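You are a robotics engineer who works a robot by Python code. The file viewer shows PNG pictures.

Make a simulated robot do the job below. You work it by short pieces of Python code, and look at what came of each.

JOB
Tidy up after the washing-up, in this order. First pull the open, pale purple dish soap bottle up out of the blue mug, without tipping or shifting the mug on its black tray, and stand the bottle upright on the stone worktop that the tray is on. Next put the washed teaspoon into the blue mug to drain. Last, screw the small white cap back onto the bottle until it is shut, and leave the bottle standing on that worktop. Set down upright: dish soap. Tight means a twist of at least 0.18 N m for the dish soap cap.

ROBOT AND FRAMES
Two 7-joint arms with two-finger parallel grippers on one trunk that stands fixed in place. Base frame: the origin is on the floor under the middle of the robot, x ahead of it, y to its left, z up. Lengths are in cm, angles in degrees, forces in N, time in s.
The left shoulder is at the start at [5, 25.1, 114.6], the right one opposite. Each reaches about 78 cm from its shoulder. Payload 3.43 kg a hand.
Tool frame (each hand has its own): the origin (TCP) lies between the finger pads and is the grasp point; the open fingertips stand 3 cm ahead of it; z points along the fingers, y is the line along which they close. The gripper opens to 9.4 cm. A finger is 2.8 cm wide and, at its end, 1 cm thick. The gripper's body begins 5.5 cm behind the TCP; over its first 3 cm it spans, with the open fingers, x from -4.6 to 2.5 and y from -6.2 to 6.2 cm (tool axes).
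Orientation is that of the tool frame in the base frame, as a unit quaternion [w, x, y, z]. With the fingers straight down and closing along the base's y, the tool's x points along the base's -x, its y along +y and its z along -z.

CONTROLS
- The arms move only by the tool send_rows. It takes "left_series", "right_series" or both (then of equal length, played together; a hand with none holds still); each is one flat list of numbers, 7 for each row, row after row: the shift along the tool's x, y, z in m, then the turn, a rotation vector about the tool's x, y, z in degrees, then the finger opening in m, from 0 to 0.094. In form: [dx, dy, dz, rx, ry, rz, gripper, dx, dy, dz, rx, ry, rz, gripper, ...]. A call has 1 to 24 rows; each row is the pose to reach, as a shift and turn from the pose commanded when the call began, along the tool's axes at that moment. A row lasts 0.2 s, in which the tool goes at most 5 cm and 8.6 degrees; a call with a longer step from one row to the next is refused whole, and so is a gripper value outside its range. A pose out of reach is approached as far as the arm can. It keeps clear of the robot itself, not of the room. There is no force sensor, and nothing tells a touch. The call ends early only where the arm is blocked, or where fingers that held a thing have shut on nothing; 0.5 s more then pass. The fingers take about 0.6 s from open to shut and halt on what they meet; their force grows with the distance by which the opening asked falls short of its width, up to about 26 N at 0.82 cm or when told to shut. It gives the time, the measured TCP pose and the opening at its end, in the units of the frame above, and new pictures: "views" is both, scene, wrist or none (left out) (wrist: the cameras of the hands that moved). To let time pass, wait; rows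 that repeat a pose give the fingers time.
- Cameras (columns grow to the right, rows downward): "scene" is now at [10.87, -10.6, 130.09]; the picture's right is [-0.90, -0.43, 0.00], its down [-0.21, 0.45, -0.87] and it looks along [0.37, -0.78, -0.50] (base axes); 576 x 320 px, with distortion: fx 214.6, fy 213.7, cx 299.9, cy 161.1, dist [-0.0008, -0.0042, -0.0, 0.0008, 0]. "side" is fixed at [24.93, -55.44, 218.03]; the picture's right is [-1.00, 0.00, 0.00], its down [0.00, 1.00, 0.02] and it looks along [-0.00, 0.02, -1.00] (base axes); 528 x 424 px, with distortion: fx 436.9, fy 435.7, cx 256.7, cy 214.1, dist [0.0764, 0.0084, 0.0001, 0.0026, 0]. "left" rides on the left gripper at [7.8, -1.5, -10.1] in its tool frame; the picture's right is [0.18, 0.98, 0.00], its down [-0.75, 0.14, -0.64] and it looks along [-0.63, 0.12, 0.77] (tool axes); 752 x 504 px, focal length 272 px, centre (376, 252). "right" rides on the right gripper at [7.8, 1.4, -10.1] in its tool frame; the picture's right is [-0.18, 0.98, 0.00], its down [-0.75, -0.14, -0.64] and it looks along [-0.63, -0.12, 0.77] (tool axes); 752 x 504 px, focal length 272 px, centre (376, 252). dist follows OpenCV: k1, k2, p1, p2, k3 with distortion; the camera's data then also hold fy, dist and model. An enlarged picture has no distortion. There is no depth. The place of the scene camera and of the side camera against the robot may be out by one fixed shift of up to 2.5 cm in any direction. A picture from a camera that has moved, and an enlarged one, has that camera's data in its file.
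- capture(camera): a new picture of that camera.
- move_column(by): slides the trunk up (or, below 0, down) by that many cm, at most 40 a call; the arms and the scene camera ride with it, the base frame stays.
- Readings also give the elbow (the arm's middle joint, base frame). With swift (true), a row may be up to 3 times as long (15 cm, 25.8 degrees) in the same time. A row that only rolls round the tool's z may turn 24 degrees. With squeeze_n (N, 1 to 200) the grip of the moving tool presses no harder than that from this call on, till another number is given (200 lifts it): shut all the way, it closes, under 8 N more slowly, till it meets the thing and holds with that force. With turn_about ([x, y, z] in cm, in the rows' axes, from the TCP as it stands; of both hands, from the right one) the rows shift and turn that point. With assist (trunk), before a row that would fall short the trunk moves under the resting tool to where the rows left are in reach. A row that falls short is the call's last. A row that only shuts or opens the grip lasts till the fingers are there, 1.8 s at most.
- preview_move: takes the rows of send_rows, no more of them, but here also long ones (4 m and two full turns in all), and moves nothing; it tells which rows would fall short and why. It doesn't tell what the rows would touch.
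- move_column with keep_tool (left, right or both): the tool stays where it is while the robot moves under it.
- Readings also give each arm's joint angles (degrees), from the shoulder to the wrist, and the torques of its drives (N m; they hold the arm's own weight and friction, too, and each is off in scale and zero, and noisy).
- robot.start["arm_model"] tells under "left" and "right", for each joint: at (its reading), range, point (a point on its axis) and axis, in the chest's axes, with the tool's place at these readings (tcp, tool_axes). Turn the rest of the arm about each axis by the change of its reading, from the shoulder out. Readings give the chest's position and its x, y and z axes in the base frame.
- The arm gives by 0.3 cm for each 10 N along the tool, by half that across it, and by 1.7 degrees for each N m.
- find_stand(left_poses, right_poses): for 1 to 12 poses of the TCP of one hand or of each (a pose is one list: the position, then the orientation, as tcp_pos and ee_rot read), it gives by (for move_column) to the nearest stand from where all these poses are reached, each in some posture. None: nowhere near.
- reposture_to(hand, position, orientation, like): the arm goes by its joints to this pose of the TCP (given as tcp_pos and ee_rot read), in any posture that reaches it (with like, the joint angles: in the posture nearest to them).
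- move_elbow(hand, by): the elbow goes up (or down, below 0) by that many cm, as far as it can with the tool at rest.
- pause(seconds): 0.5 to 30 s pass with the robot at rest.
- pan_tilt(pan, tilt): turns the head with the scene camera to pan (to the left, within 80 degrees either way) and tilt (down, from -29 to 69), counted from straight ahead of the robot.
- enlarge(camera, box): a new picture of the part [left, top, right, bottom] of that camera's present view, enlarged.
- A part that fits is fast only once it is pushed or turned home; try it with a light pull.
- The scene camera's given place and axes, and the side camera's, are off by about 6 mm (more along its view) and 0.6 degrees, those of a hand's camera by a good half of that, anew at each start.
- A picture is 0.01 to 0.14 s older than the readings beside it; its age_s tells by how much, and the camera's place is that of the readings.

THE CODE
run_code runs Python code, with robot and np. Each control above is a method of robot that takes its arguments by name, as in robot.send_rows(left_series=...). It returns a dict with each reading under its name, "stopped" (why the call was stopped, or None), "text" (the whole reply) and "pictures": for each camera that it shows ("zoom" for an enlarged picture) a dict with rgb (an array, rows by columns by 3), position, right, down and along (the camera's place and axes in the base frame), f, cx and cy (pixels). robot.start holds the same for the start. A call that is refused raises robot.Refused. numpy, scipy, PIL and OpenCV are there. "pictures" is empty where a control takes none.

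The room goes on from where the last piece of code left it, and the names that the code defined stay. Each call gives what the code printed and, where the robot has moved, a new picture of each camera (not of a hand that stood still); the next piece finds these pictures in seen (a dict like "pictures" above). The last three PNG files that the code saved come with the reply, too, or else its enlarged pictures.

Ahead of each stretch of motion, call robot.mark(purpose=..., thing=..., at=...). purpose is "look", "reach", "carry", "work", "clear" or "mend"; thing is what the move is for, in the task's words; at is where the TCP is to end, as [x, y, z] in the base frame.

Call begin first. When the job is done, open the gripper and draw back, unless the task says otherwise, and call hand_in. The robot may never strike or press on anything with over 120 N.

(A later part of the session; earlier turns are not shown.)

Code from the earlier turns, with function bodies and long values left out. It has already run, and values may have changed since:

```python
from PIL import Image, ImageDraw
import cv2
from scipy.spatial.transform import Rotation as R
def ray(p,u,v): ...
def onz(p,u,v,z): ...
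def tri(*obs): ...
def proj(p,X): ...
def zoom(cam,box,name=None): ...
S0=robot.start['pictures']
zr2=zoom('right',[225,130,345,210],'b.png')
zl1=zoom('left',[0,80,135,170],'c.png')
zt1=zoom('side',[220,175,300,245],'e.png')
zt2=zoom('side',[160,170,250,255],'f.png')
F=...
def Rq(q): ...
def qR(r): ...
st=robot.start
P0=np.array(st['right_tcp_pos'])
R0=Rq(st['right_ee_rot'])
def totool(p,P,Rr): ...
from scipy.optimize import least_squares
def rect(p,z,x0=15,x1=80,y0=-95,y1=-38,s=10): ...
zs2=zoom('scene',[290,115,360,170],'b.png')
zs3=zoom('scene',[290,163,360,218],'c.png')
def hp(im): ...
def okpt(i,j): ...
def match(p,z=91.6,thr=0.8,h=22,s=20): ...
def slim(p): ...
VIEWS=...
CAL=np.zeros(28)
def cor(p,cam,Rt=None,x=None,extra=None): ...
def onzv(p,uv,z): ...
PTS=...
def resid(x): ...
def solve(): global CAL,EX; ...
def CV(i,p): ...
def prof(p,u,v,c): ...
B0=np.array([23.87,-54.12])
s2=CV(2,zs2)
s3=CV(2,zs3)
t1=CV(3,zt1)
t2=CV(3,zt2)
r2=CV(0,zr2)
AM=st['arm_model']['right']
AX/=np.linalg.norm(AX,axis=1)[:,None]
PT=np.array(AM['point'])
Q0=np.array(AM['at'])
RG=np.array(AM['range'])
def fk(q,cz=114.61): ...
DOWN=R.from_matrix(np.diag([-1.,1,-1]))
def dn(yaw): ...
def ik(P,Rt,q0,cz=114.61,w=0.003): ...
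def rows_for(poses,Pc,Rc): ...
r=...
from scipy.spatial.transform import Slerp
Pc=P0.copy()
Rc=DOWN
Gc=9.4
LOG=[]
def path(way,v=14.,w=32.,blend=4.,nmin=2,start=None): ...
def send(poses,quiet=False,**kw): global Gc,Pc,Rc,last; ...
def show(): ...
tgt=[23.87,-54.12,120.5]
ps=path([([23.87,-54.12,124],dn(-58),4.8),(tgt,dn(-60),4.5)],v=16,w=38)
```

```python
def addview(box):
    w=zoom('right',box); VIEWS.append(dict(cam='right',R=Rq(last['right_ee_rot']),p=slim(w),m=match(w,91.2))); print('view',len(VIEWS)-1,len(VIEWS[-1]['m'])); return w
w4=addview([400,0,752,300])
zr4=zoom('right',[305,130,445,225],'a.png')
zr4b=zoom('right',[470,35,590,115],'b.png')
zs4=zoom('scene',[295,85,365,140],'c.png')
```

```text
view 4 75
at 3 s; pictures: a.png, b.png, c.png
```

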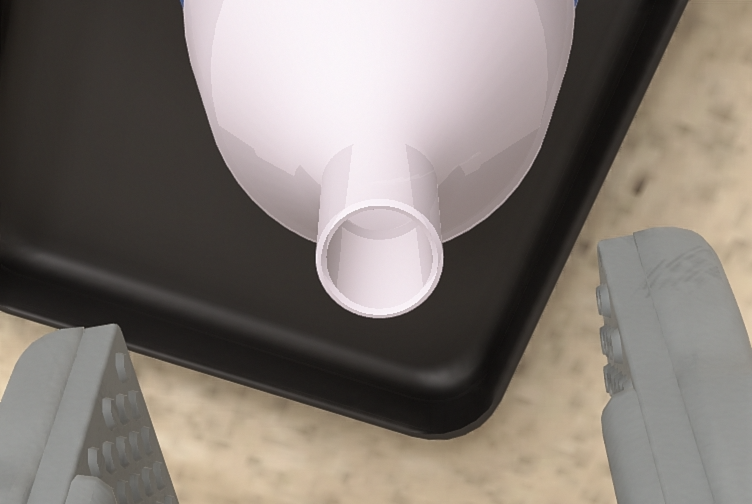

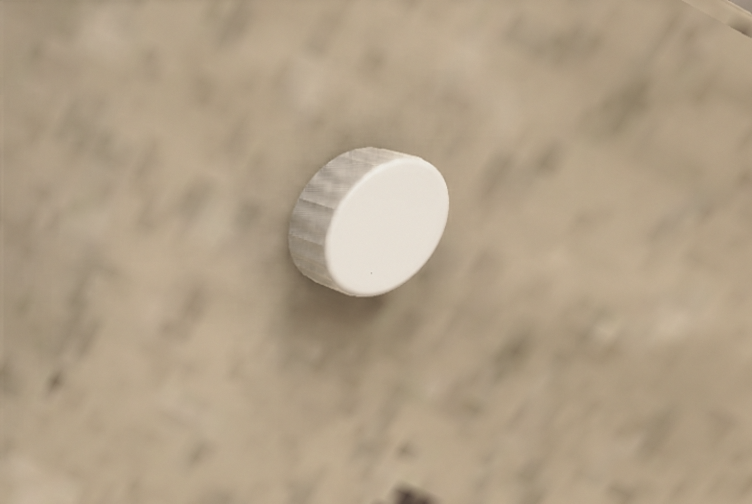

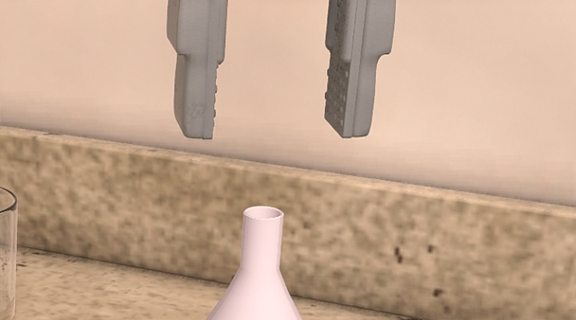

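```python
PTS['mouth'].append((4,zr4,379.5,258.5));PTS['cap'].append((4,zr4b,387,225))
solve()
P4=np.array(last['right_tcp_pos']);R4=Rq(last['right_ee_rot'])
for X,uv,uv2 in(((1.4,2.42,3),(212.5,138.5),(598,241)),((1.4,-2.42,3),(342,137.5),(118,324))):
    W=P4+R4.apply(X); o,d=ray(CV(2,zs4),*uv); t=(W-o)@d; print(o+t*d-W, R4.inv().apply(tri((CV(2,zs4),*uv),(CV(4,zr4),*uv2))[0]-P4))
```

```text
rms 0.2322316584335373 table 91.23937070750284 +- 0.1356338335384271
[[-0.22 -0.12  0.31  0.08 -0.32 -0.15]
 [-0.08 -0.01  0.39  0.04 -0.11  0.33]
 [-0.03 -0.14 -0.05 -0.58  0.47 -0.32]
 [-0.09  0.05 -0.08 -0.01 -0.23  0.23]] [-0.66 -0.26 -0.3 ]
[[-0.01  0.02 -0.01 -0.03 -0.06 -0.02]
 [ 0.   -0.   -0.01 -0.   -0.01 -0.03]
 [-0.   -0.   -0.   -0.02  0.01 -0.01]
 [-0.    0.   -0.   -0.   -0.01  0.01]
 [ 0.01 -0.01  0.    0.05 -0.02  0.05]]
mouth (array([ 23.83, -53.92, 114.4 ]), [0.02, 0.02, 0.03, 0.04])
cap (array([ 39.69, -44.9 ,  92.98]), [0.01, 0.02, 0.02, 0.01, 0.03])
[-0.1  -0.07  0.11] [1.42 2.29 2.88]
[ 0.09 -0.    0.08] [ 1.41 -2.35  2.9 ]
at 3 s; pictures: none, as the robot has not moved
```

```python
Pc=np.array([23.9,-54.02,120.5])
B0=np.array([23.83,-53.92])
ps=path([([*B0,115.45],dn(-60),3.2)],v=9)
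ps+=[(ps[-1][0],dn(-60),0)]
send(ps)
zg=zoom('scene',[285,110,365,222],'a.png'); zg2=zoom('right',[320,150,440,270],'b.png')
```

```text
t 4.8 pos [23.68, -54.0, 115.3] dpos [-0.15 -0.08 -0.15] drot [ 0.04 -0.16  0.1 ] open 1.46 
 q [37.7, 128.0, -28.2, 102.7, -57.7, 97.4, -126.5] tau [0.4, 9.96, 5.49, -2.28, 0.0, 0.09, 0.02] chest [0.05, 0.0, 114.54]
at 5 s; pictures: scene, right, side, a.png, b.png
```

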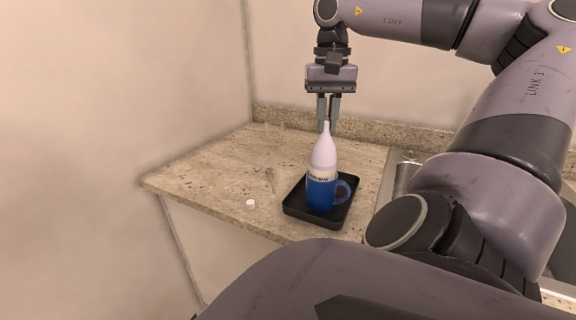

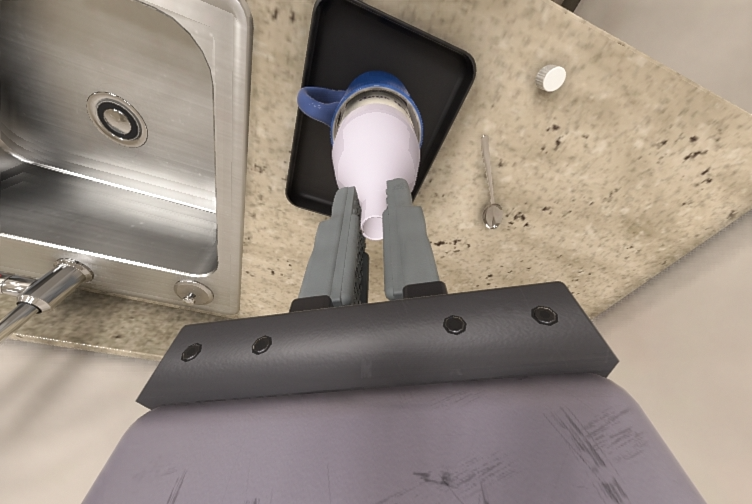

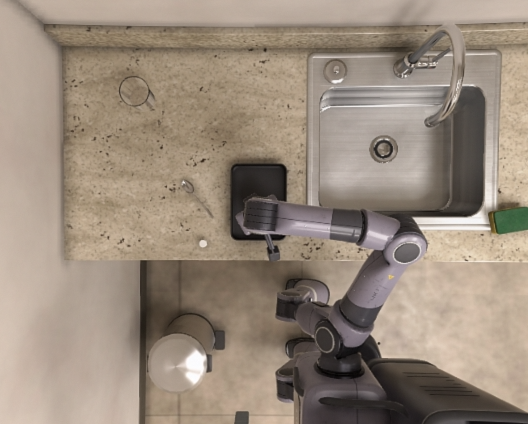

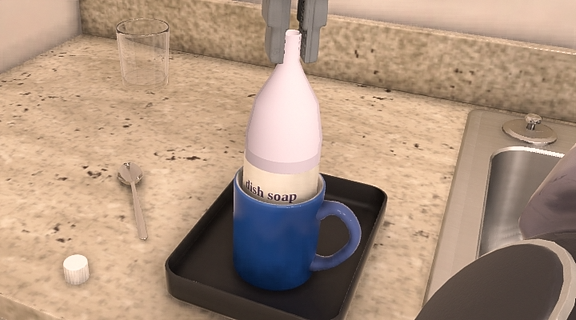

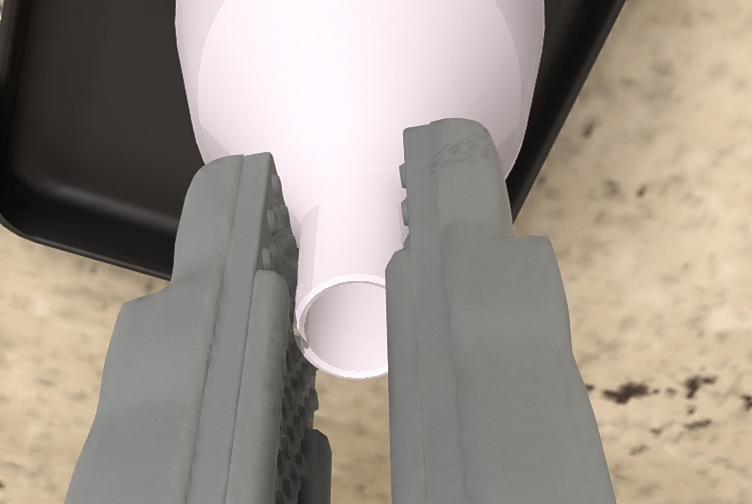

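```python
w5=addview([420,0,752,300])
zm0=zoom('scene',[290,163,360,218])
robot.mark(purpose='work',thing='dish soap bottle, pull up out of the blue mug',at=[*B0,126.5])
send(path([([*B0,116.45],dn(-60),0)],v=4))
zm1=zoom('scene',[290,163,360,218]); Image.fromarray(np.vstack([zm0['rgb'],zm1['rgb']])).save('a.png'); zg3=zoom('right',[320,150,440,270],'b.png')
```

```text
view 5 70
t 6.1 pos [23.83, -53.89, 116.53] dpos [0.   0.03 0.08] drot [ 0.14 -0.21 -0.  ] open 1.47 
 q [36.7, 128.3, -26.0, 101.1, -56.9, 99.0, -126.8] tau [1.14, 10.84, 6.71, -2.82, 0.04, 0.21, -0.01] chest [0.06, -0.04, 114.54]
at 6 s; pictures: scene, right, side, a.png, b.png
```

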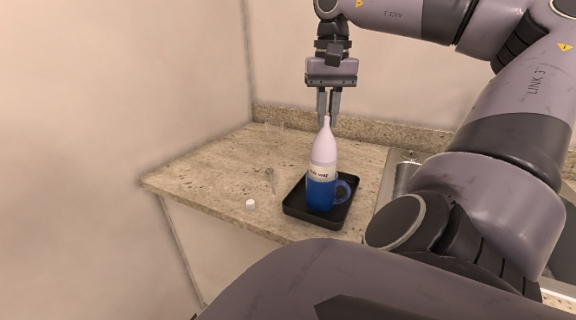

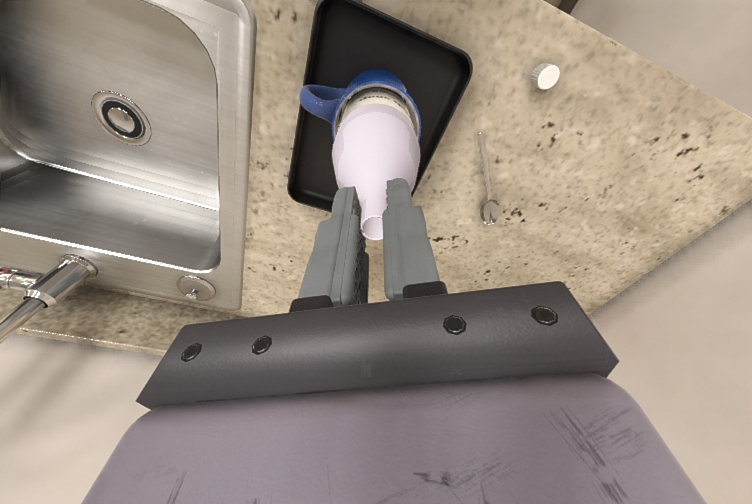

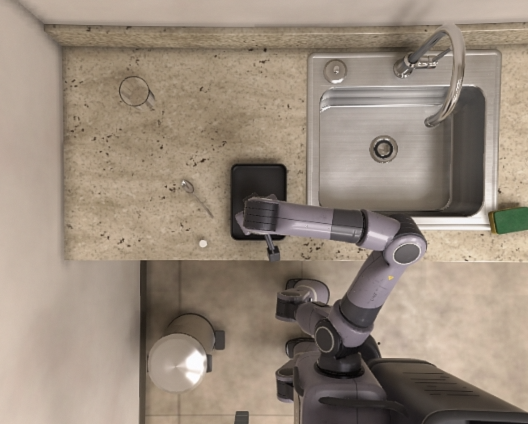

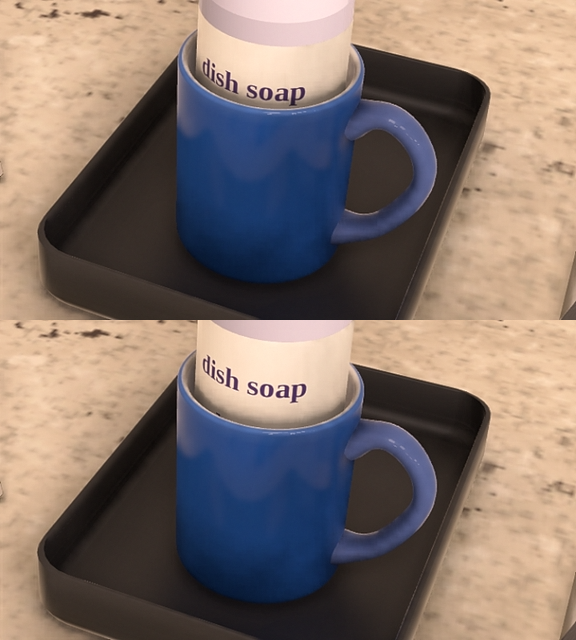

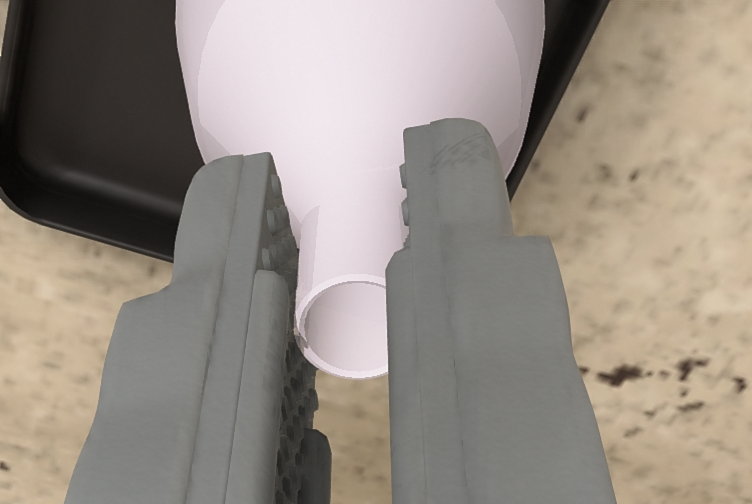

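```python
send(path([([23.9,-53.9,119],dn(-60),0),([23.9,-53.9,126.5],dn(-60),0)],v=7,blend=1))
zm2=zoom('scene',[280,140,370,218],'a.png'); zm3=zoom('scene',[290,163,360,218]); Image.fromarray(np.vstack([zs3['rgb'],zm3['rgb']])).save('b.png')
```

```text
t 8.6 pos [23.94, -53.98, 126.53] dpos [ 0.04 -0.08  0.03] drot [ 0.18 -0.37  0.16] open 1.47 
 q [24.3, 133.7, -9.6, 83.4, -50.4, 111.3, -132.2] tau [1.42, 11.19, 5.47, -2.72, -0.02, -0.01, 0.04] chest [0.07, -0.03, 114.58]
at 9 s; pictures: scene, right, side, a.png, b.png
```

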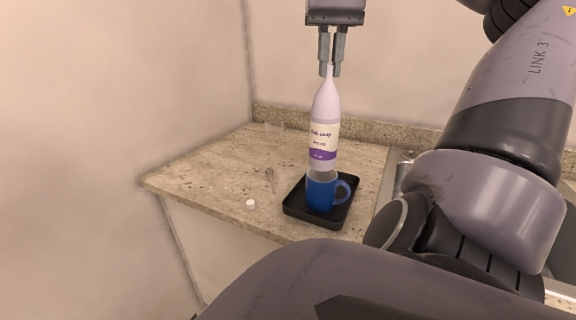

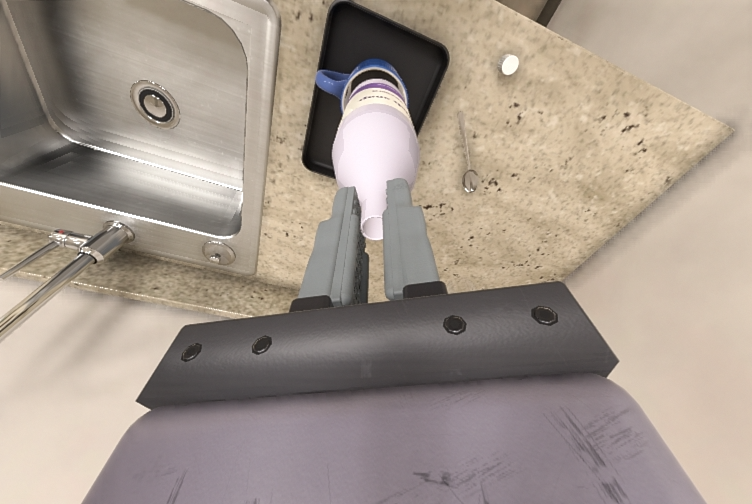

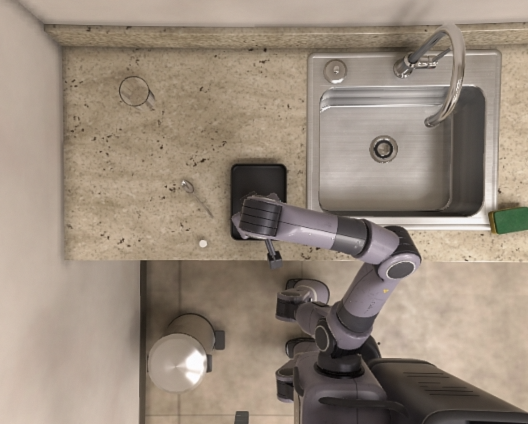

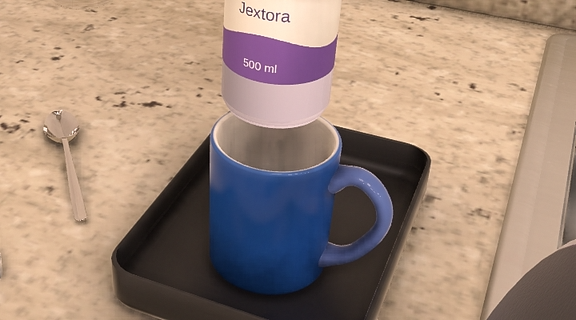

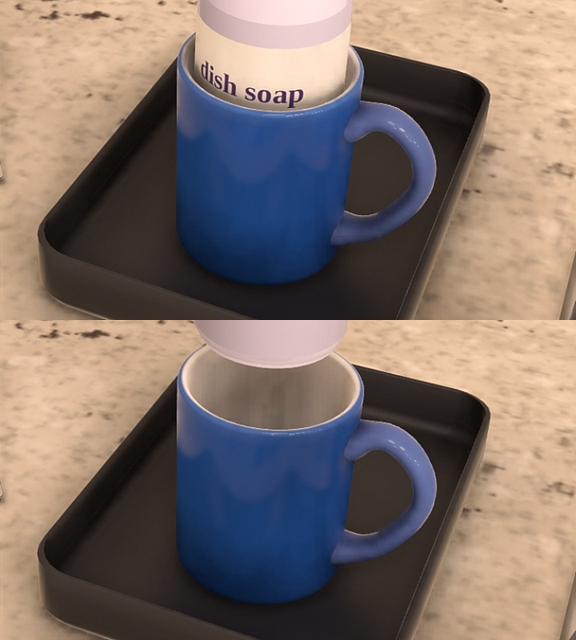

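```python
def circ(c,r,z,n=120):
    a=np.linspace(0,2*np.pi,n); return np.stack([c[0]+r*np.cos(a),c[1]+r*np.sin(a),np.full(n,z)],1)
def overlay(p,curves,name,s=2):
    im=Image.fromarray(p['rgb']).resize((p['rgb'].shape[1]*s,p['rgb'].shape[0]*s),Image.BICUBIC); d=ImageDraw.Draw(im)
    for c in curves:
        for u,v in proj(p,c)*s: d.ellipse([u-.8,v-.8,u+.8,v+.8],fill=(255,0,0))
    im.save(name)
c=CV(2,zm3)
for z in(102.8,103.1,103.4,103.7):
    print(z,[proj(c,circ([24.0,-53.9],r,z))[:,1].max().round(1) for r in(2.8,3.0,3.2)])
overlay(c,[circ([24.0,-53.9],2.95,103.3,60),circ([23.85,-53.92],4.0,100.7,60),circ([23.85,-53.92],3.6,100.8,60)],'a.png')
def tilt(head,a): # pointing toward heading, a deg from straight down; camera (tool x) toward heading+180 when a=0
    h=np.radians(head); ax=np.array([np.sin(h),-np.cos(h),0]); return R.from_rotvec(ax*np.radians(a))*dn(head)
print(tilt(-51.3,22).as_matrix())
q=np.array(last['right_joint angles'])
for P in([36,-52,126],[51,-49,118],[51,-49,114.5],[40,-51,116]):
    q,e=ik(np.array(P),dn(-55),q); print(P,q.round(0),e.round(2))
Rp=tilt(-51.3,22); qp,e=ik(np.array([38.8,-54.6,91.9])-Rp.apply([0,0,3]),Rp,q); print('pick',qp.round(0),e.round(2),fk(qp)[2][3])
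for hd in(-100,-120,-140,-160,0,20,40,60):
    Rd=tilt(hd,-58); q=qp; sl=Slerp([0,1],R.concatenate([Rp,Rd]))
    for s in np.linspace(0,1,8):
        P=(1-s)*np.array([38.8,-54.6,105])+s*np.array([23.9,-54,114]); q,e=ik(P-sl(s).apply([0,0,3]),sl(s),q)
    q2,e2=ik(np.array([23.9,-54,104])-Rd.apply([0,0,3]),Rd,q)
    print(hd,round(np.degrees((Rp.inv()*Rd).magnitude())),q.round(0),e.round(2),q2.round(0),e2.round(2),fk(q2)[2][3],fk(q2)[2][5])
```

```text
102.8 [np.float64(61.7), np.float64(64.4), np.float64(67.1)]
103.1 [np.float64(55.4), np.float64(58.1), np.float64(60.8)]
103.4 [np.float64(49.0), np.float64(51.7), np.float64(54.4)]
103.7 [np.float64(42.6), np.float64(45.2), np.float64(47.9)]
[[-0.58  0.78  0.23]
 [ 0.72  0.63 -0.29]
 [-0.37  0.   -0.93]]
[36, -52, 126] [  -6.  139.    4.   67.  -43.  104. -138.] 0.0
[51, -49, 118] [ -44.  147.   19.   40.  -37.   98. -139.] 0.01
[51, -49, 114.5] [ -43.  144.   18.   48.  -38.   91. -137.] 0.0
[40, -51, 116] [ -13.  134.    4.   78.  -46.   88. -131.] 0.0
pick [ -10.  117.  -16.  110.  -96.   50. -100.] 0.01 [  9.27 -51.82 127.3 ]
-100 91 [  33.  116.  -46.   67.  -12.  115. -107.] 0.0 [  34.  112.  -62.   72.  -14.  104. -121.] 0.0 [  0.32 -53.34 123.2 ] [ 20.67 -72.37 115.66]
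-120 102 [ 47. 126. -61.  80.  -8.  97. -98.] 0.0 [  50.  122.  -77.   85.  -10.   88. -111.] 0.0 [ -5.63 -51.36 124.12] [ 14.58 -70.16 115.66]
-140 114 [ 57. 137. -68.  95.  -8.  78. -87.] 0.0 [ 62. 133. -84.  99. -11.  69. -98.] 0.0 [-11.63 -48.19 123.71] [  9.61 -66.   115.66]
-160 127 [ 66. 147. -69. 110. -17.  60. -69.] 0.0 [ 73. 144. -87. 114. -22.  50. -79.] 0.0 [-16.87 -44.27 121.44] [  6.37 -60.39 115.66]
0 93 [ -14.  137.   -9.   92.  -51.  115. -172.] 7.21 [ -29.  124.    1.   89.  -58.  115. -172.] 3.96 [ 14.79 -49.71 128.44] [ 40.82 -51.47 116.08]
20 103 [ -14.  136.   -2.  104.  -63.  115. -172.] 8.44 [ -28.  124.    5.  103.  -70.  115. -172.] 5.15 [ 14.77 -49.6  128.64] [ 39.66 -44.37 114.98]
40 115 [ -14.  137.    2.  118.  -74.  115. -172.] 9.66 [ -29.  126.    8.  117.  -82.  115. -172.] 6.27 [ 15.16 -49.22 129.02] [ 36.46 -37.9  113.17]
60 129 [ -15.  139.    4.  133.  -85.  115. -172.] 10.74 [ -27.  147.   -7.  135.  -93.   91. -172.] 6.92 [ 18.08 -41.58 135.8 ] [ 29.56 -33.58 110.55]
at 9 s; pictures: a.png
```

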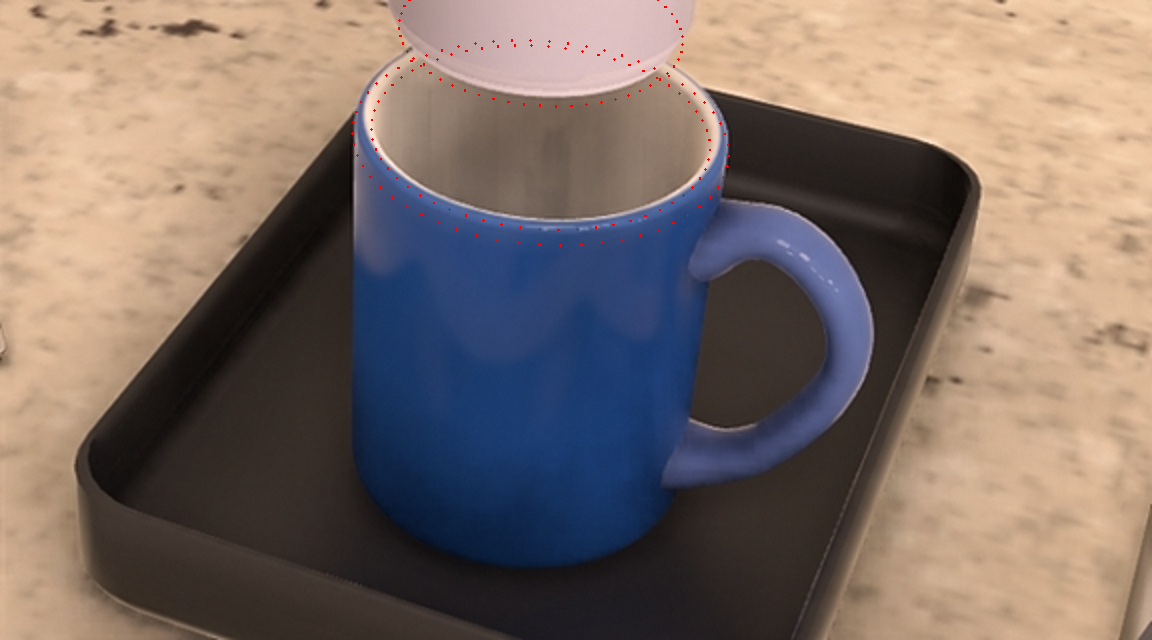

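```python
w6=addview([420,0,752,300])
B1=np.array([51.,-49.])
ps=path([([33,-52.3,126.5],dn(-58),0),([51,-49,120.5],dn(-55),0),([51,-49,115.2],dn(-55),0)],v=15,blend=5)
ps+=[(np.array([51,-49,z]),dn(-55),0) for z in(114.75,114.45,114.25)]
print(len(ps),robot.preview_move(right_series=rows_for(ps,Pc,Rc))['text'])
robot.mark(purpose='carry',thing='dish soap bottle',at=[51,-49,114.25])
send(ps)
zb=zoom('scene',[160,110,270,215],'a.png'); zg4=zoom('right',[320,150,440,270],'b.png'); zb2=zoom('scene',[185,160,265,205],'c.png')
```

```text
view 6 94
17 every row is in reach
t 12.4 pos [51.09, -48.97, 114.26] dpos [0.09 0.03 0.01] drot [-0.1   0.05 -0.03] open 1.47 
 q [-44.5, 141.1, 26.9, 48.3, -46.0, 93.2, -133.9] tau [8.86, 8.27, 4.25, -3.6, 0.04, 0.12, 0.0] chest [-0.02, -0.01, 114.7]
at 12 s; pictures: scene, right, side, a.png, b.png, c.png
```

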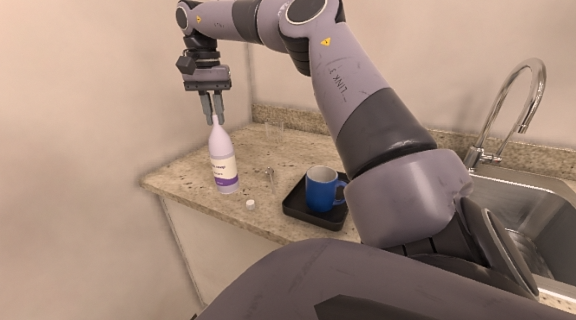

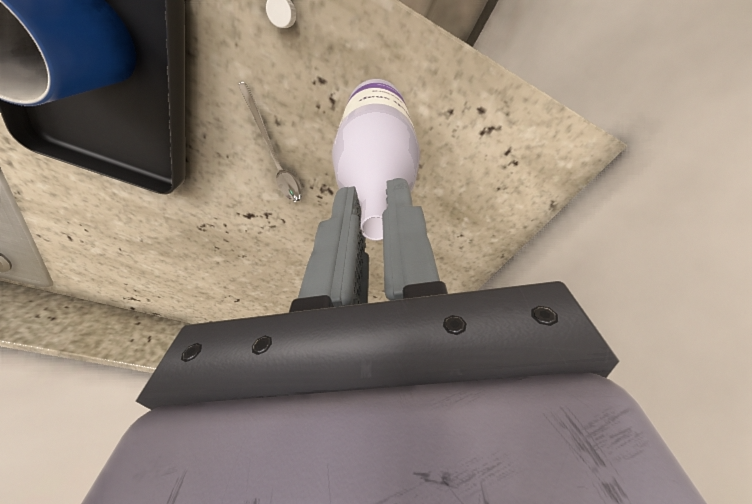

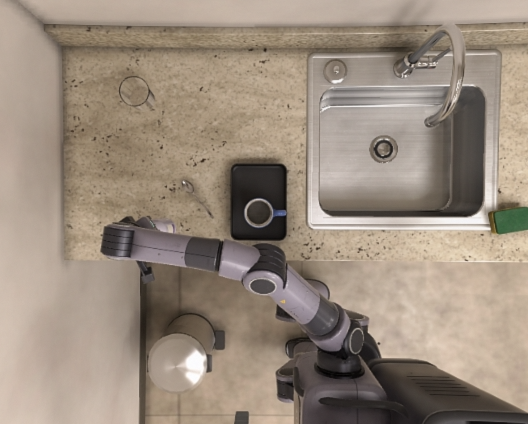

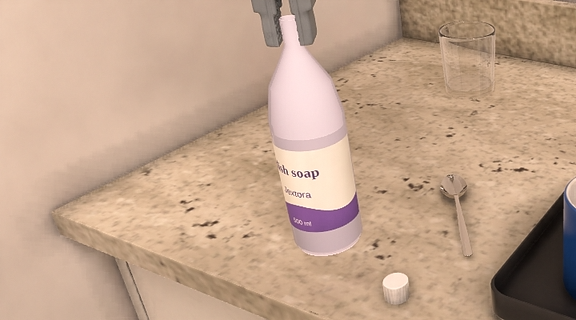

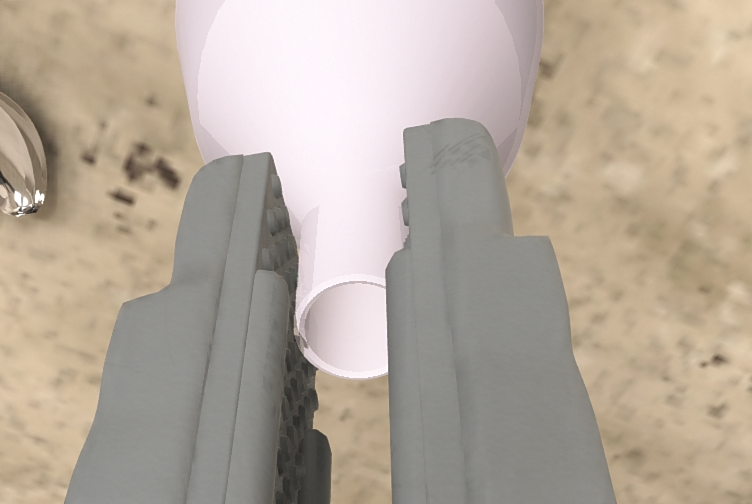

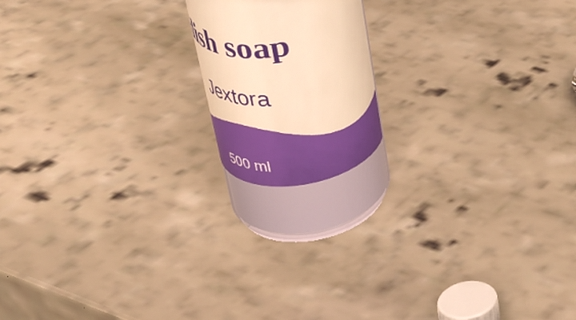

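```python
w7=addview([150,0,630,320]); P7=np.array(last['right_tcp_pos']);R7=Rq(last['right_ee_rot'])
solve()
zr7=zoom('right',[180,70,370,210],'b.png')
c=CV(2,zb2)
overlay(c,[circ([51.05,-49],2.95,CAL[27],60)],'a.png')
for z in(91,91.2,91.4,91.6): print(z,proj(c,circ([51.05,-49],2.95,z))[:,1].max())
```

```text
view 7 58
rms 0.30020313603530996 table 90.9778071492732 +- 0.1014868380185424
[[-0.26 -0.09  0.31  0.12 -0.36 -0.22]
 [-0.04  0.21  0.38  0.02 -0.13  0.28]
 [ 0.01  0.01 -0.15 -0.56  0.44 -0.26]
 [-0.14 -0.05  0.24 -0.01 -0.35  0.26]] [-0.8  -0.23 -0.23]
[[-0.04  0.07  0.01  0.03 -0.05 -0.06]
 [ 0.    0.   -0.01 -0.   -0.01 -0.03]
 [ 0.    0.   -0.   -0.02  0.01 -0.01]
 [-0.   -0.    0.   -0.   -0.01  0.01]
 [-0.01  0.   -0.04  0.12 -0.05  0.02]
 [ 0.06 -0.03  0.04 -0.13  0.02  0.  ]
 [ 0.05 -0.02  0.02 -0.   -0.05  0.06]
 [-0.11 -0.04 -0.03 -0.02  0.1   0.01]]
mouth (array([ 23.87, -53.96, 114.28]), [0.0, 0.01, 0.02, 0.03])
cap (array([ 39.83, -44.88,  92.72]), [0.01, 0.02, 0.03, 0.01, 0.03])
91 241.60974920967155
91.2 237.685964138988
91.4 233.74962757714655
91.6 229.80067920268402
at 12 s; pictures: b.png, a.png
```

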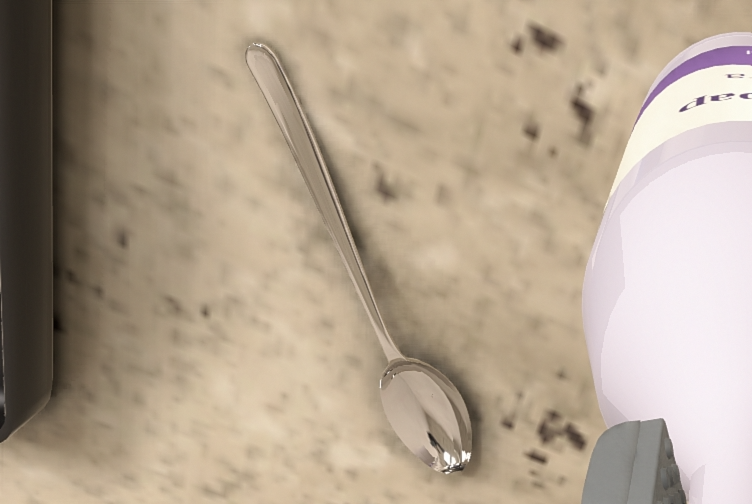

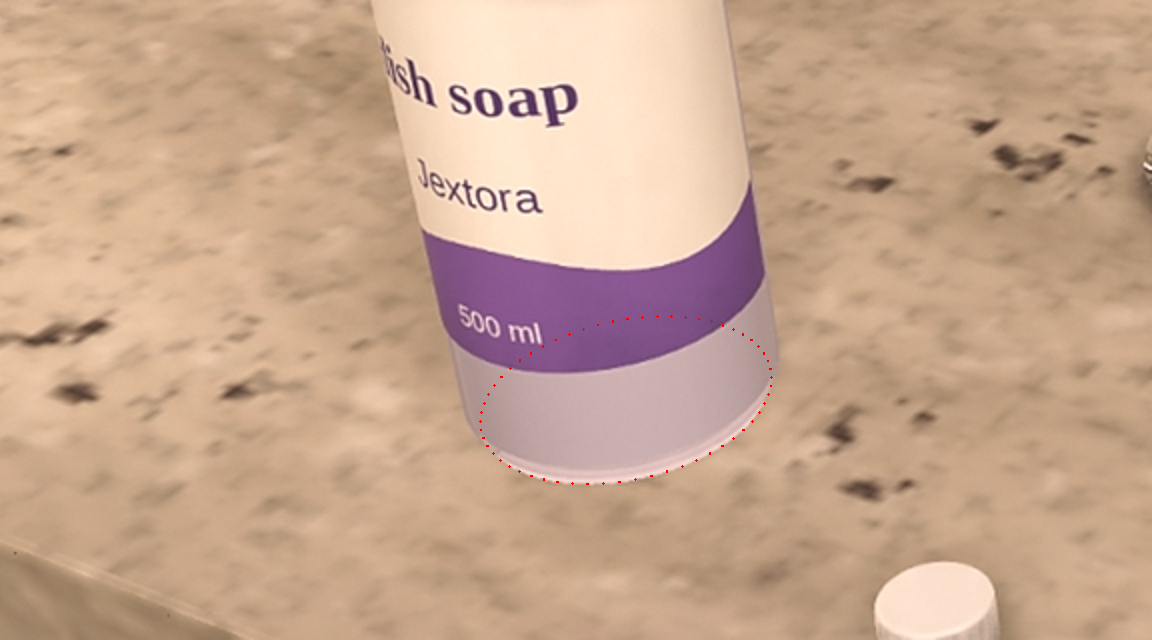

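```python
PTS['hend']=[(0,zr2,290,131),(1,zl1,268,129),(3,zt2,305,241),(7,zr7,257,43)]
PTS['neck']=[(0,zr2,153,365),(1,zl1,66,312),(3,zt2,201,115),(7,zr7,396,359)]
for k in('hend','neck'): print(k,tri(*[(CV(i,p),u,v) for i,p,u,v in PTS[k]]))
H=tri(*[(CV(i,p),u,v) for i,p,u,v in PTS['hend']])[0];N=tri(*[(CV(i,p),u,v) for i,p,u,v in PTS['neck']])[0]
print('tip',tri((CV(7,zr7),457,471),(CV(3,zt2),154,49),(CV(0,zr2),96,458)))
U=(N-H)*[1,1,0];U/=np.linalg.norm(U);HD=np.degrees(np.arctan2(U[1],U[0]));print(HD)
Rp=tilt(HD,20)
corner=H+1.6*U;corner[2]=91.0
Pg=corner-Rp.apply([1.4,0,3]);print(Pg)
robot.mark(purpose='clear',thing='dish soap bottle',at=[51,-49,118.5])
ps=[(np.array([51,-49,114.15]),dn(-55),0),(np.array([51,-49,114.15]),dn(-55),3.4)]
send(ps)
zg5=zoom('right',[320,150,440,270],'b.png'); zb3=zoom('scene',[185,160,265,205]); Image.fromarray(np.vstack([zb2['rgb'],zb3['rgb']])).save('c.png')
w8=addview([150,0,630,320]); P8=np.array(last['right_tcp_pos']);R8=Rq(last['right_ee_rot'])
if last['right_opening']>3:
    ps=path([([51,-49,119.5],dn(-55),3.4),([40,-53,117.5],tilt(HD,8),3.2),(Pg+[0,0,3.5],Rp,3.0)],v=17,blend=3)
    print(len(ps),robot.preview_move(right_series=rows_for(ps,Pc,Rc))['text'])
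    robot.mark(purpose='reach',thing='teaspoon',at=[float(x) for x in Pg])
    send(ps)
```

```text
hend (array([ 37.01, -52.21,  91.12]), [0.15, 0.05, 0.05, 0.1])
neck (array([ 42.89, -59.48,  92.04]), [0.03, 0.1, 0.1, 0.05])
tip (array([ 45.82, -63.22,  91.66]), [0.04, 0.07, 0.08])
-51.054974126162975
[ 38.2  -53.68  94.3 ]
t 13.3 pos [50.91, -49.04, 114.18] dpos [-0.09 -0.04  0.03] drot [-0.1   0.05 -0.03] open 3.37 
 q [-44.6, 141.1, 26.9, 48.3, -45.9, 93.1, -133.9] tau [8.05, 6.56, 3.35, -2.84, 0.02, 0.09, 0.02] chest [-0.03, -0.0, 114.7]
view 8 50
13 every row is in reach
t 16.4 pos [38.28, -53.57, 97.83] dpos [0.08 0.11 0.03] drot [-0.12 -0.24 -0.08] open 3.07 
 q [2.1, 106.4, -12.8, 108.7, -97.2, 67.8, -107.6] tau [3.75, 13.12, 6.39, -1.25, -0.17, 0.01, 0.0] chest [-0.03, 0.01, 114.65]
at 16 s; pictures: scene, right, side, b.png, c.png
```

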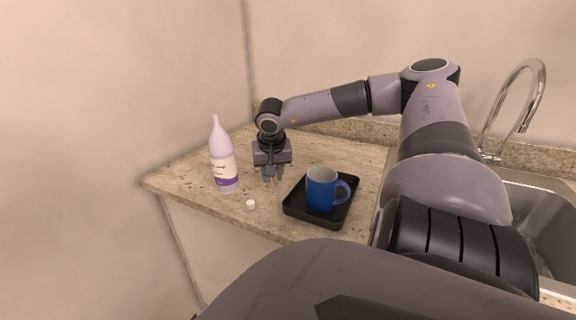

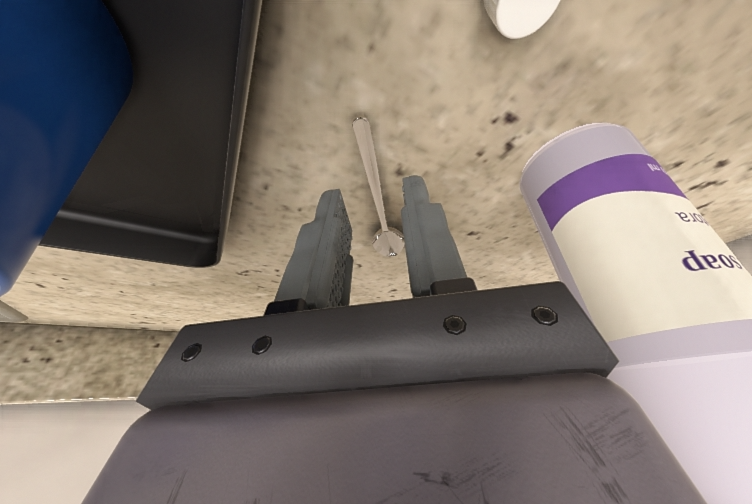

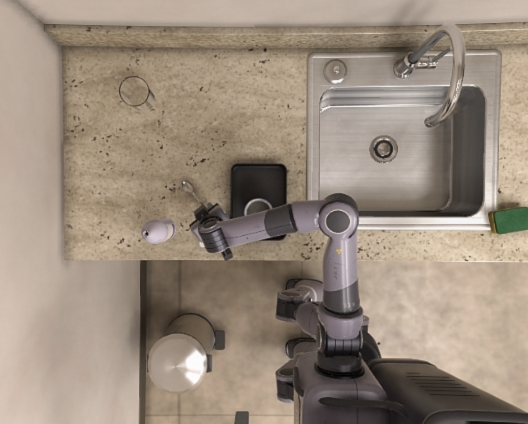

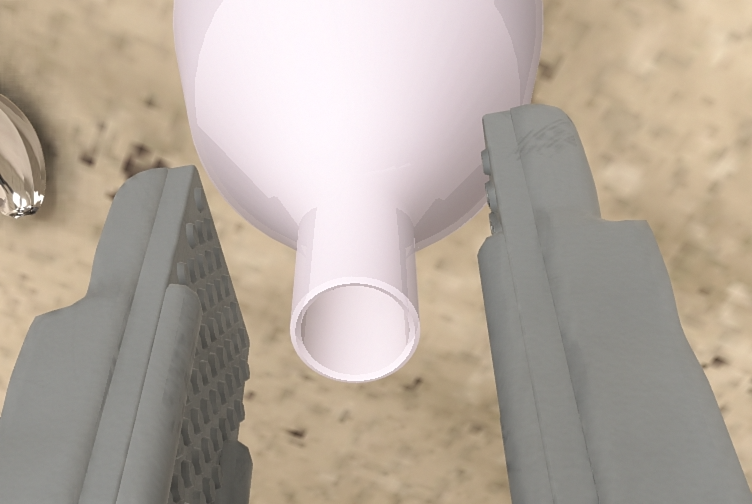

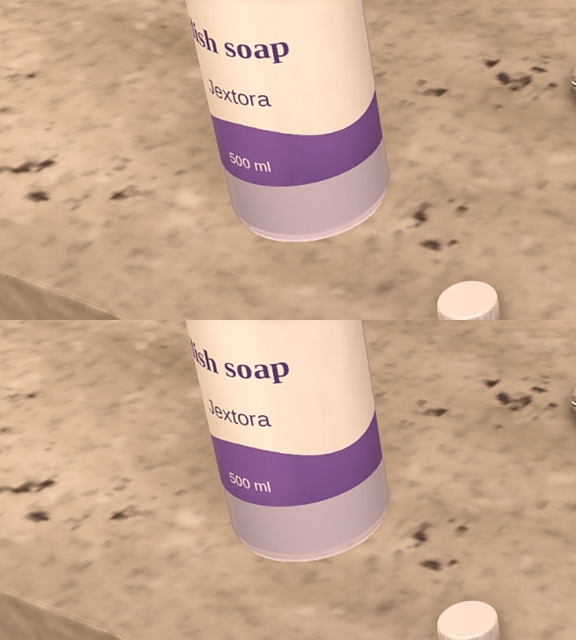

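```python
w9=addview([220,0,620,290]); P9=np.array(last['right_tcp_pos']);R9=Rq(last['right_ee_rot'])
zr9=zoom('right',[290,105,460,265]); zs9=zoom('scene',[238,155,308,210]); zt9=zoom('side',[120,200,200,265],'c.png'); zsb=zoom('scene',[180,100,250,150])
solve()
Rg=Rp
fing=[Pg+Rg.apply([x,y,3]) for x in np.linspace(-1.4,1.4,15) for y in(-1.5,1.5)]
overlay(CV(9,zr9),[np.array([H,N]),np.array(fing)],'a.png')
overlay(CV(2,zs9),[np.array([P9+R9.apply([x,y,3]) for x in np.linspace(-1.4,1.4,8) for y in(-1.7,1.7)]),np.array([H,N])],'b.png')
```

```text
view 9 6
rms 0.3395381910883907 table 90.96509467896733 +- 0.07584488231469964
[[-0.28 -0.09  0.33  0.14 -0.39 -0.12]
 [-0.1   0.17  0.43  0.03 -0.14  0.37]
 [ 0.06  0.03 -0.14 -0.56  0.45 -0.36]
 [-0.18 -0.07  0.2   0.01 -0.35  0.17]] [-0.8  -0.26 -0.27]
[[-0.04  0.05  0.    0.05 -0.02 -0.05]
 [ 0.    0.   -0.01 -0.   -0.01 -0.03]
 [ 0.    0.   -0.   -0.02  0.01 -0.01]
 [-0.   -0.    0.    0.   -0.01  0.01]
 [-0.03  0.   -0.04  0.15 -0.05  0.03]
 [ 0.03 -0.02  0.04 -0.1   0.02  0.01]
 [ 0.03 -0.01  0.02  0.03 -0.04  0.07]
 [-0.15 -0.09 -0.03  0.01  0.1   0.02]
 [ 0.05  0.11  0.01 -0.08 -0.01  0.  ]
 [ 0.01 -0.04  0.03 -0.04 -0.03 -0.05]]
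mouth (array([ 23.84, -53.98, 114.25]), [0.0, 0.02, 0.02, 0.03])
cap (array([ 39.81, -44.93,  92.71]), [0.01, 0.02, 0.02, 0.01, 0.03])
hend (array([ 36.98, -52.25,  91.1 ]), [0.14, 0.05, 0.05, 0.1])
neck (array([ 42.83, -59.52,  92.03]), [0.04, 0.09, 0.09, 0.05])
at 16 s; pictures: c.png, a.png, b.png
```

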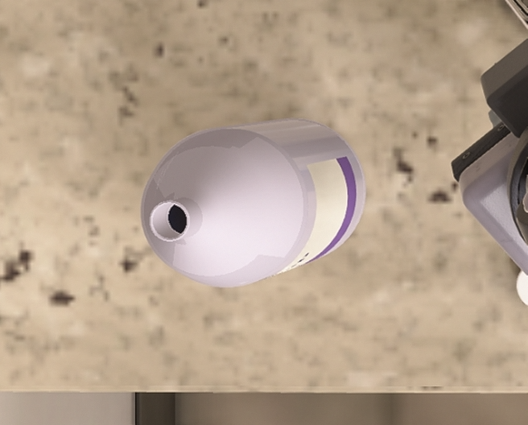

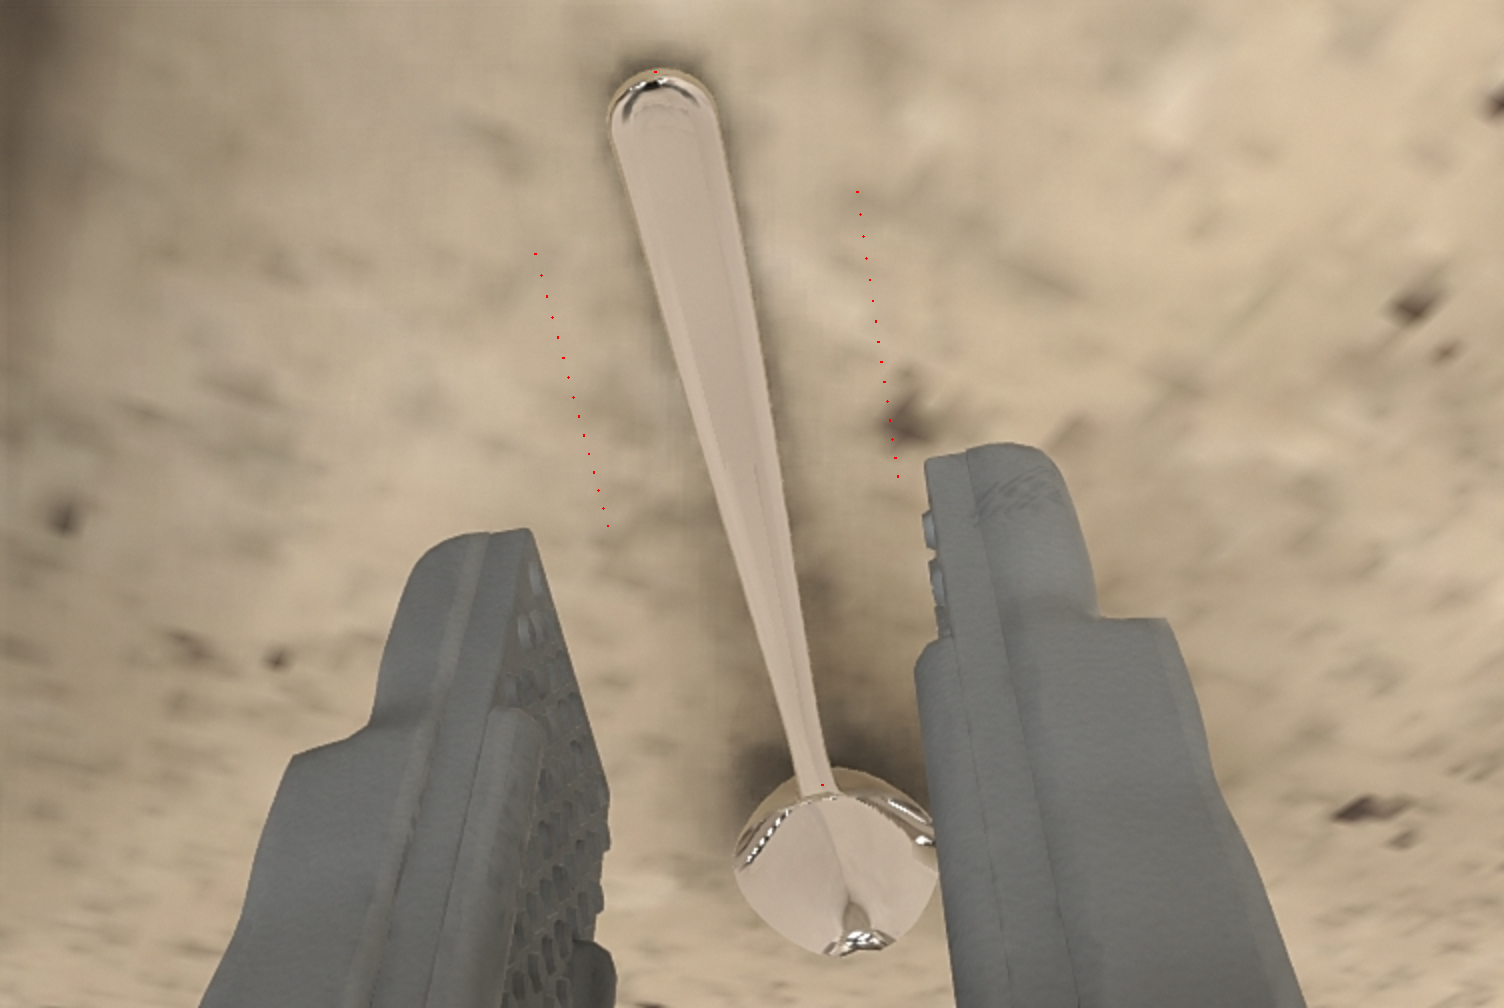

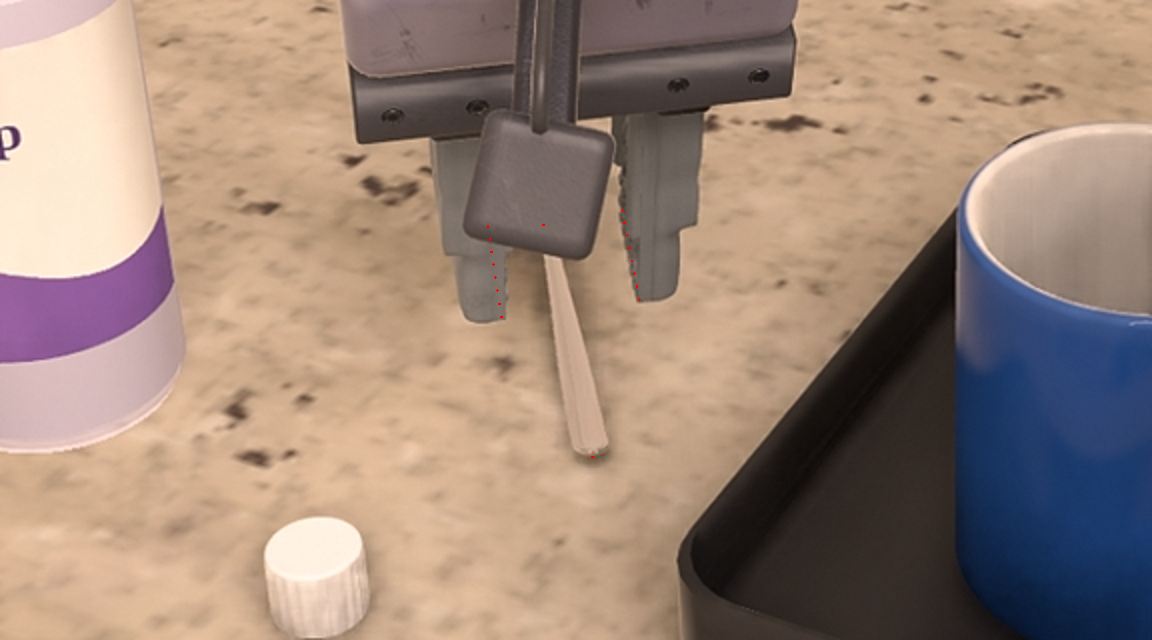

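```python
Pg2=Pg+np.array([-0.05,-0.05,0.0])
ps=path([(Pg2,Rp,2.4)],v=6); ps+=[(Pg2,Rp,0)]
send(ps)
zr10=zoom('right',[290,125,460,265],'a.png'); zs10=zoom('scene',[238,155,308,210],'b.png')
```

```text
t 18.4 pos [38.1, -53.51, 94.32] dpos [-0.05  0.22  0.02] drot [ 0.02  0.06 -0.1 ] open 0.84 
 q [-1.4, 103.3, -13.6, 108.6, -102.0, 65.0, -105.5] tau [4.14, 12.46, 6.29, -0.97, -0.21, -0.09, 0.05] chest [-0.03, -0.0, 114.65]
at 18 s; pictures: scene, right, side, a.png, b.png
```

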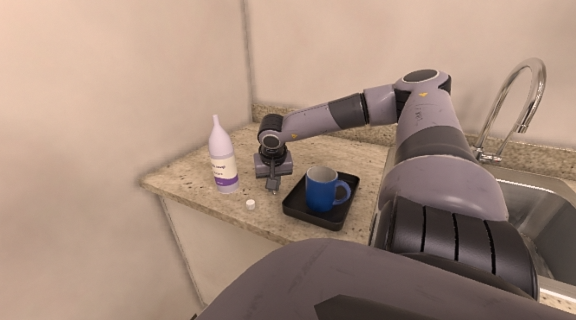

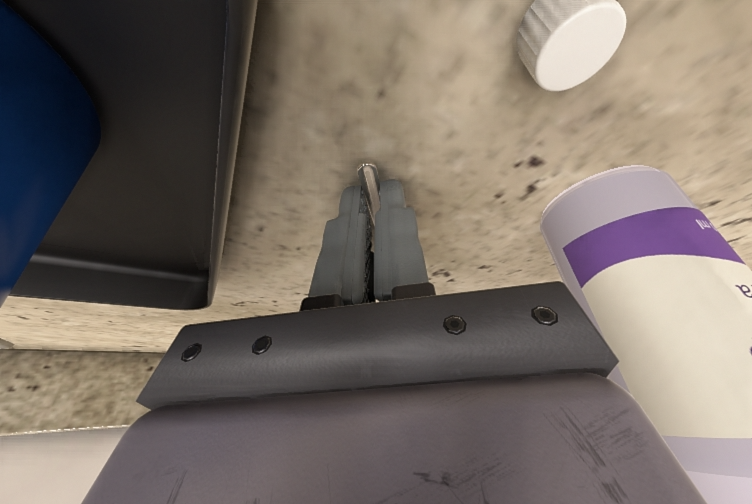

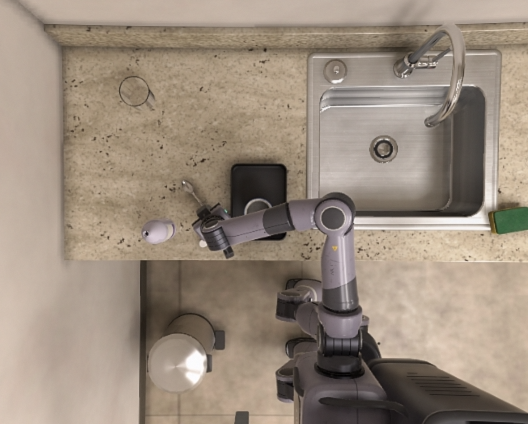

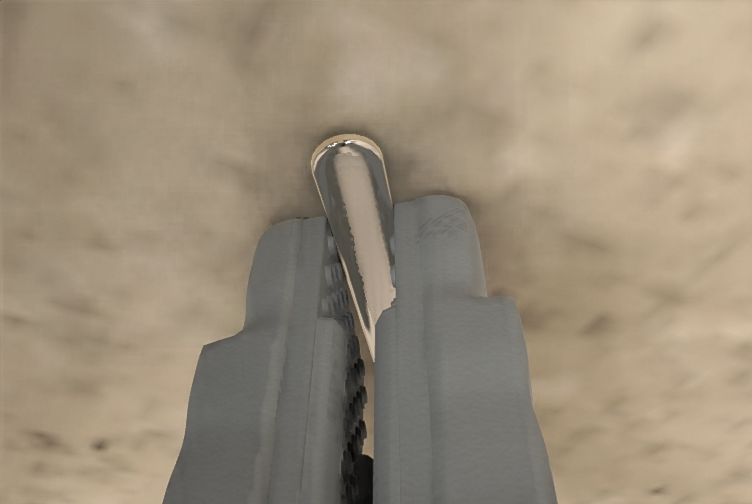

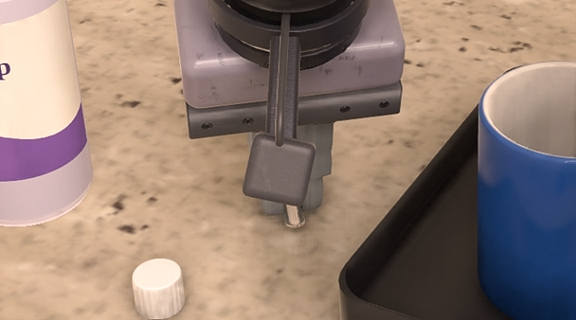

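```python
robot.mark(purpose='carry',thing='teaspoon, into the blue mug',at=[22,-56.5,105.3])
send(path([(Pg2+[-0.5,-0.3,7],Rp,0)],v=11))
zr11=zoom('right',[290,125,460,265],'a.png'); zs11=zoom('scene',[232,135,312,205],'b.png'); zt11=zoom('side',[150,160,230,230],'c.png')
P11=np.array(last['right_tcp_pos']);R11=Rq(last['right_ee_rot'])
```

```text
t 20.0 pos [37.76, -53.93, 101.27] dpos [ 0.11  0.1  -0.03] drot [ 0.03  0.08 -0.05] open 0.84 
 q [7.3, 110.2, -14.4, 108.2, -91.7, 69.7, -111.0] tau [4.01, 12.81, 6.08, -1.61, -0.19, -0.18, -0.03] chest [-0.03, -0.0, 114.65]
at 20 s; pictures: scene, right, side, a.png, b.png, c.png
```

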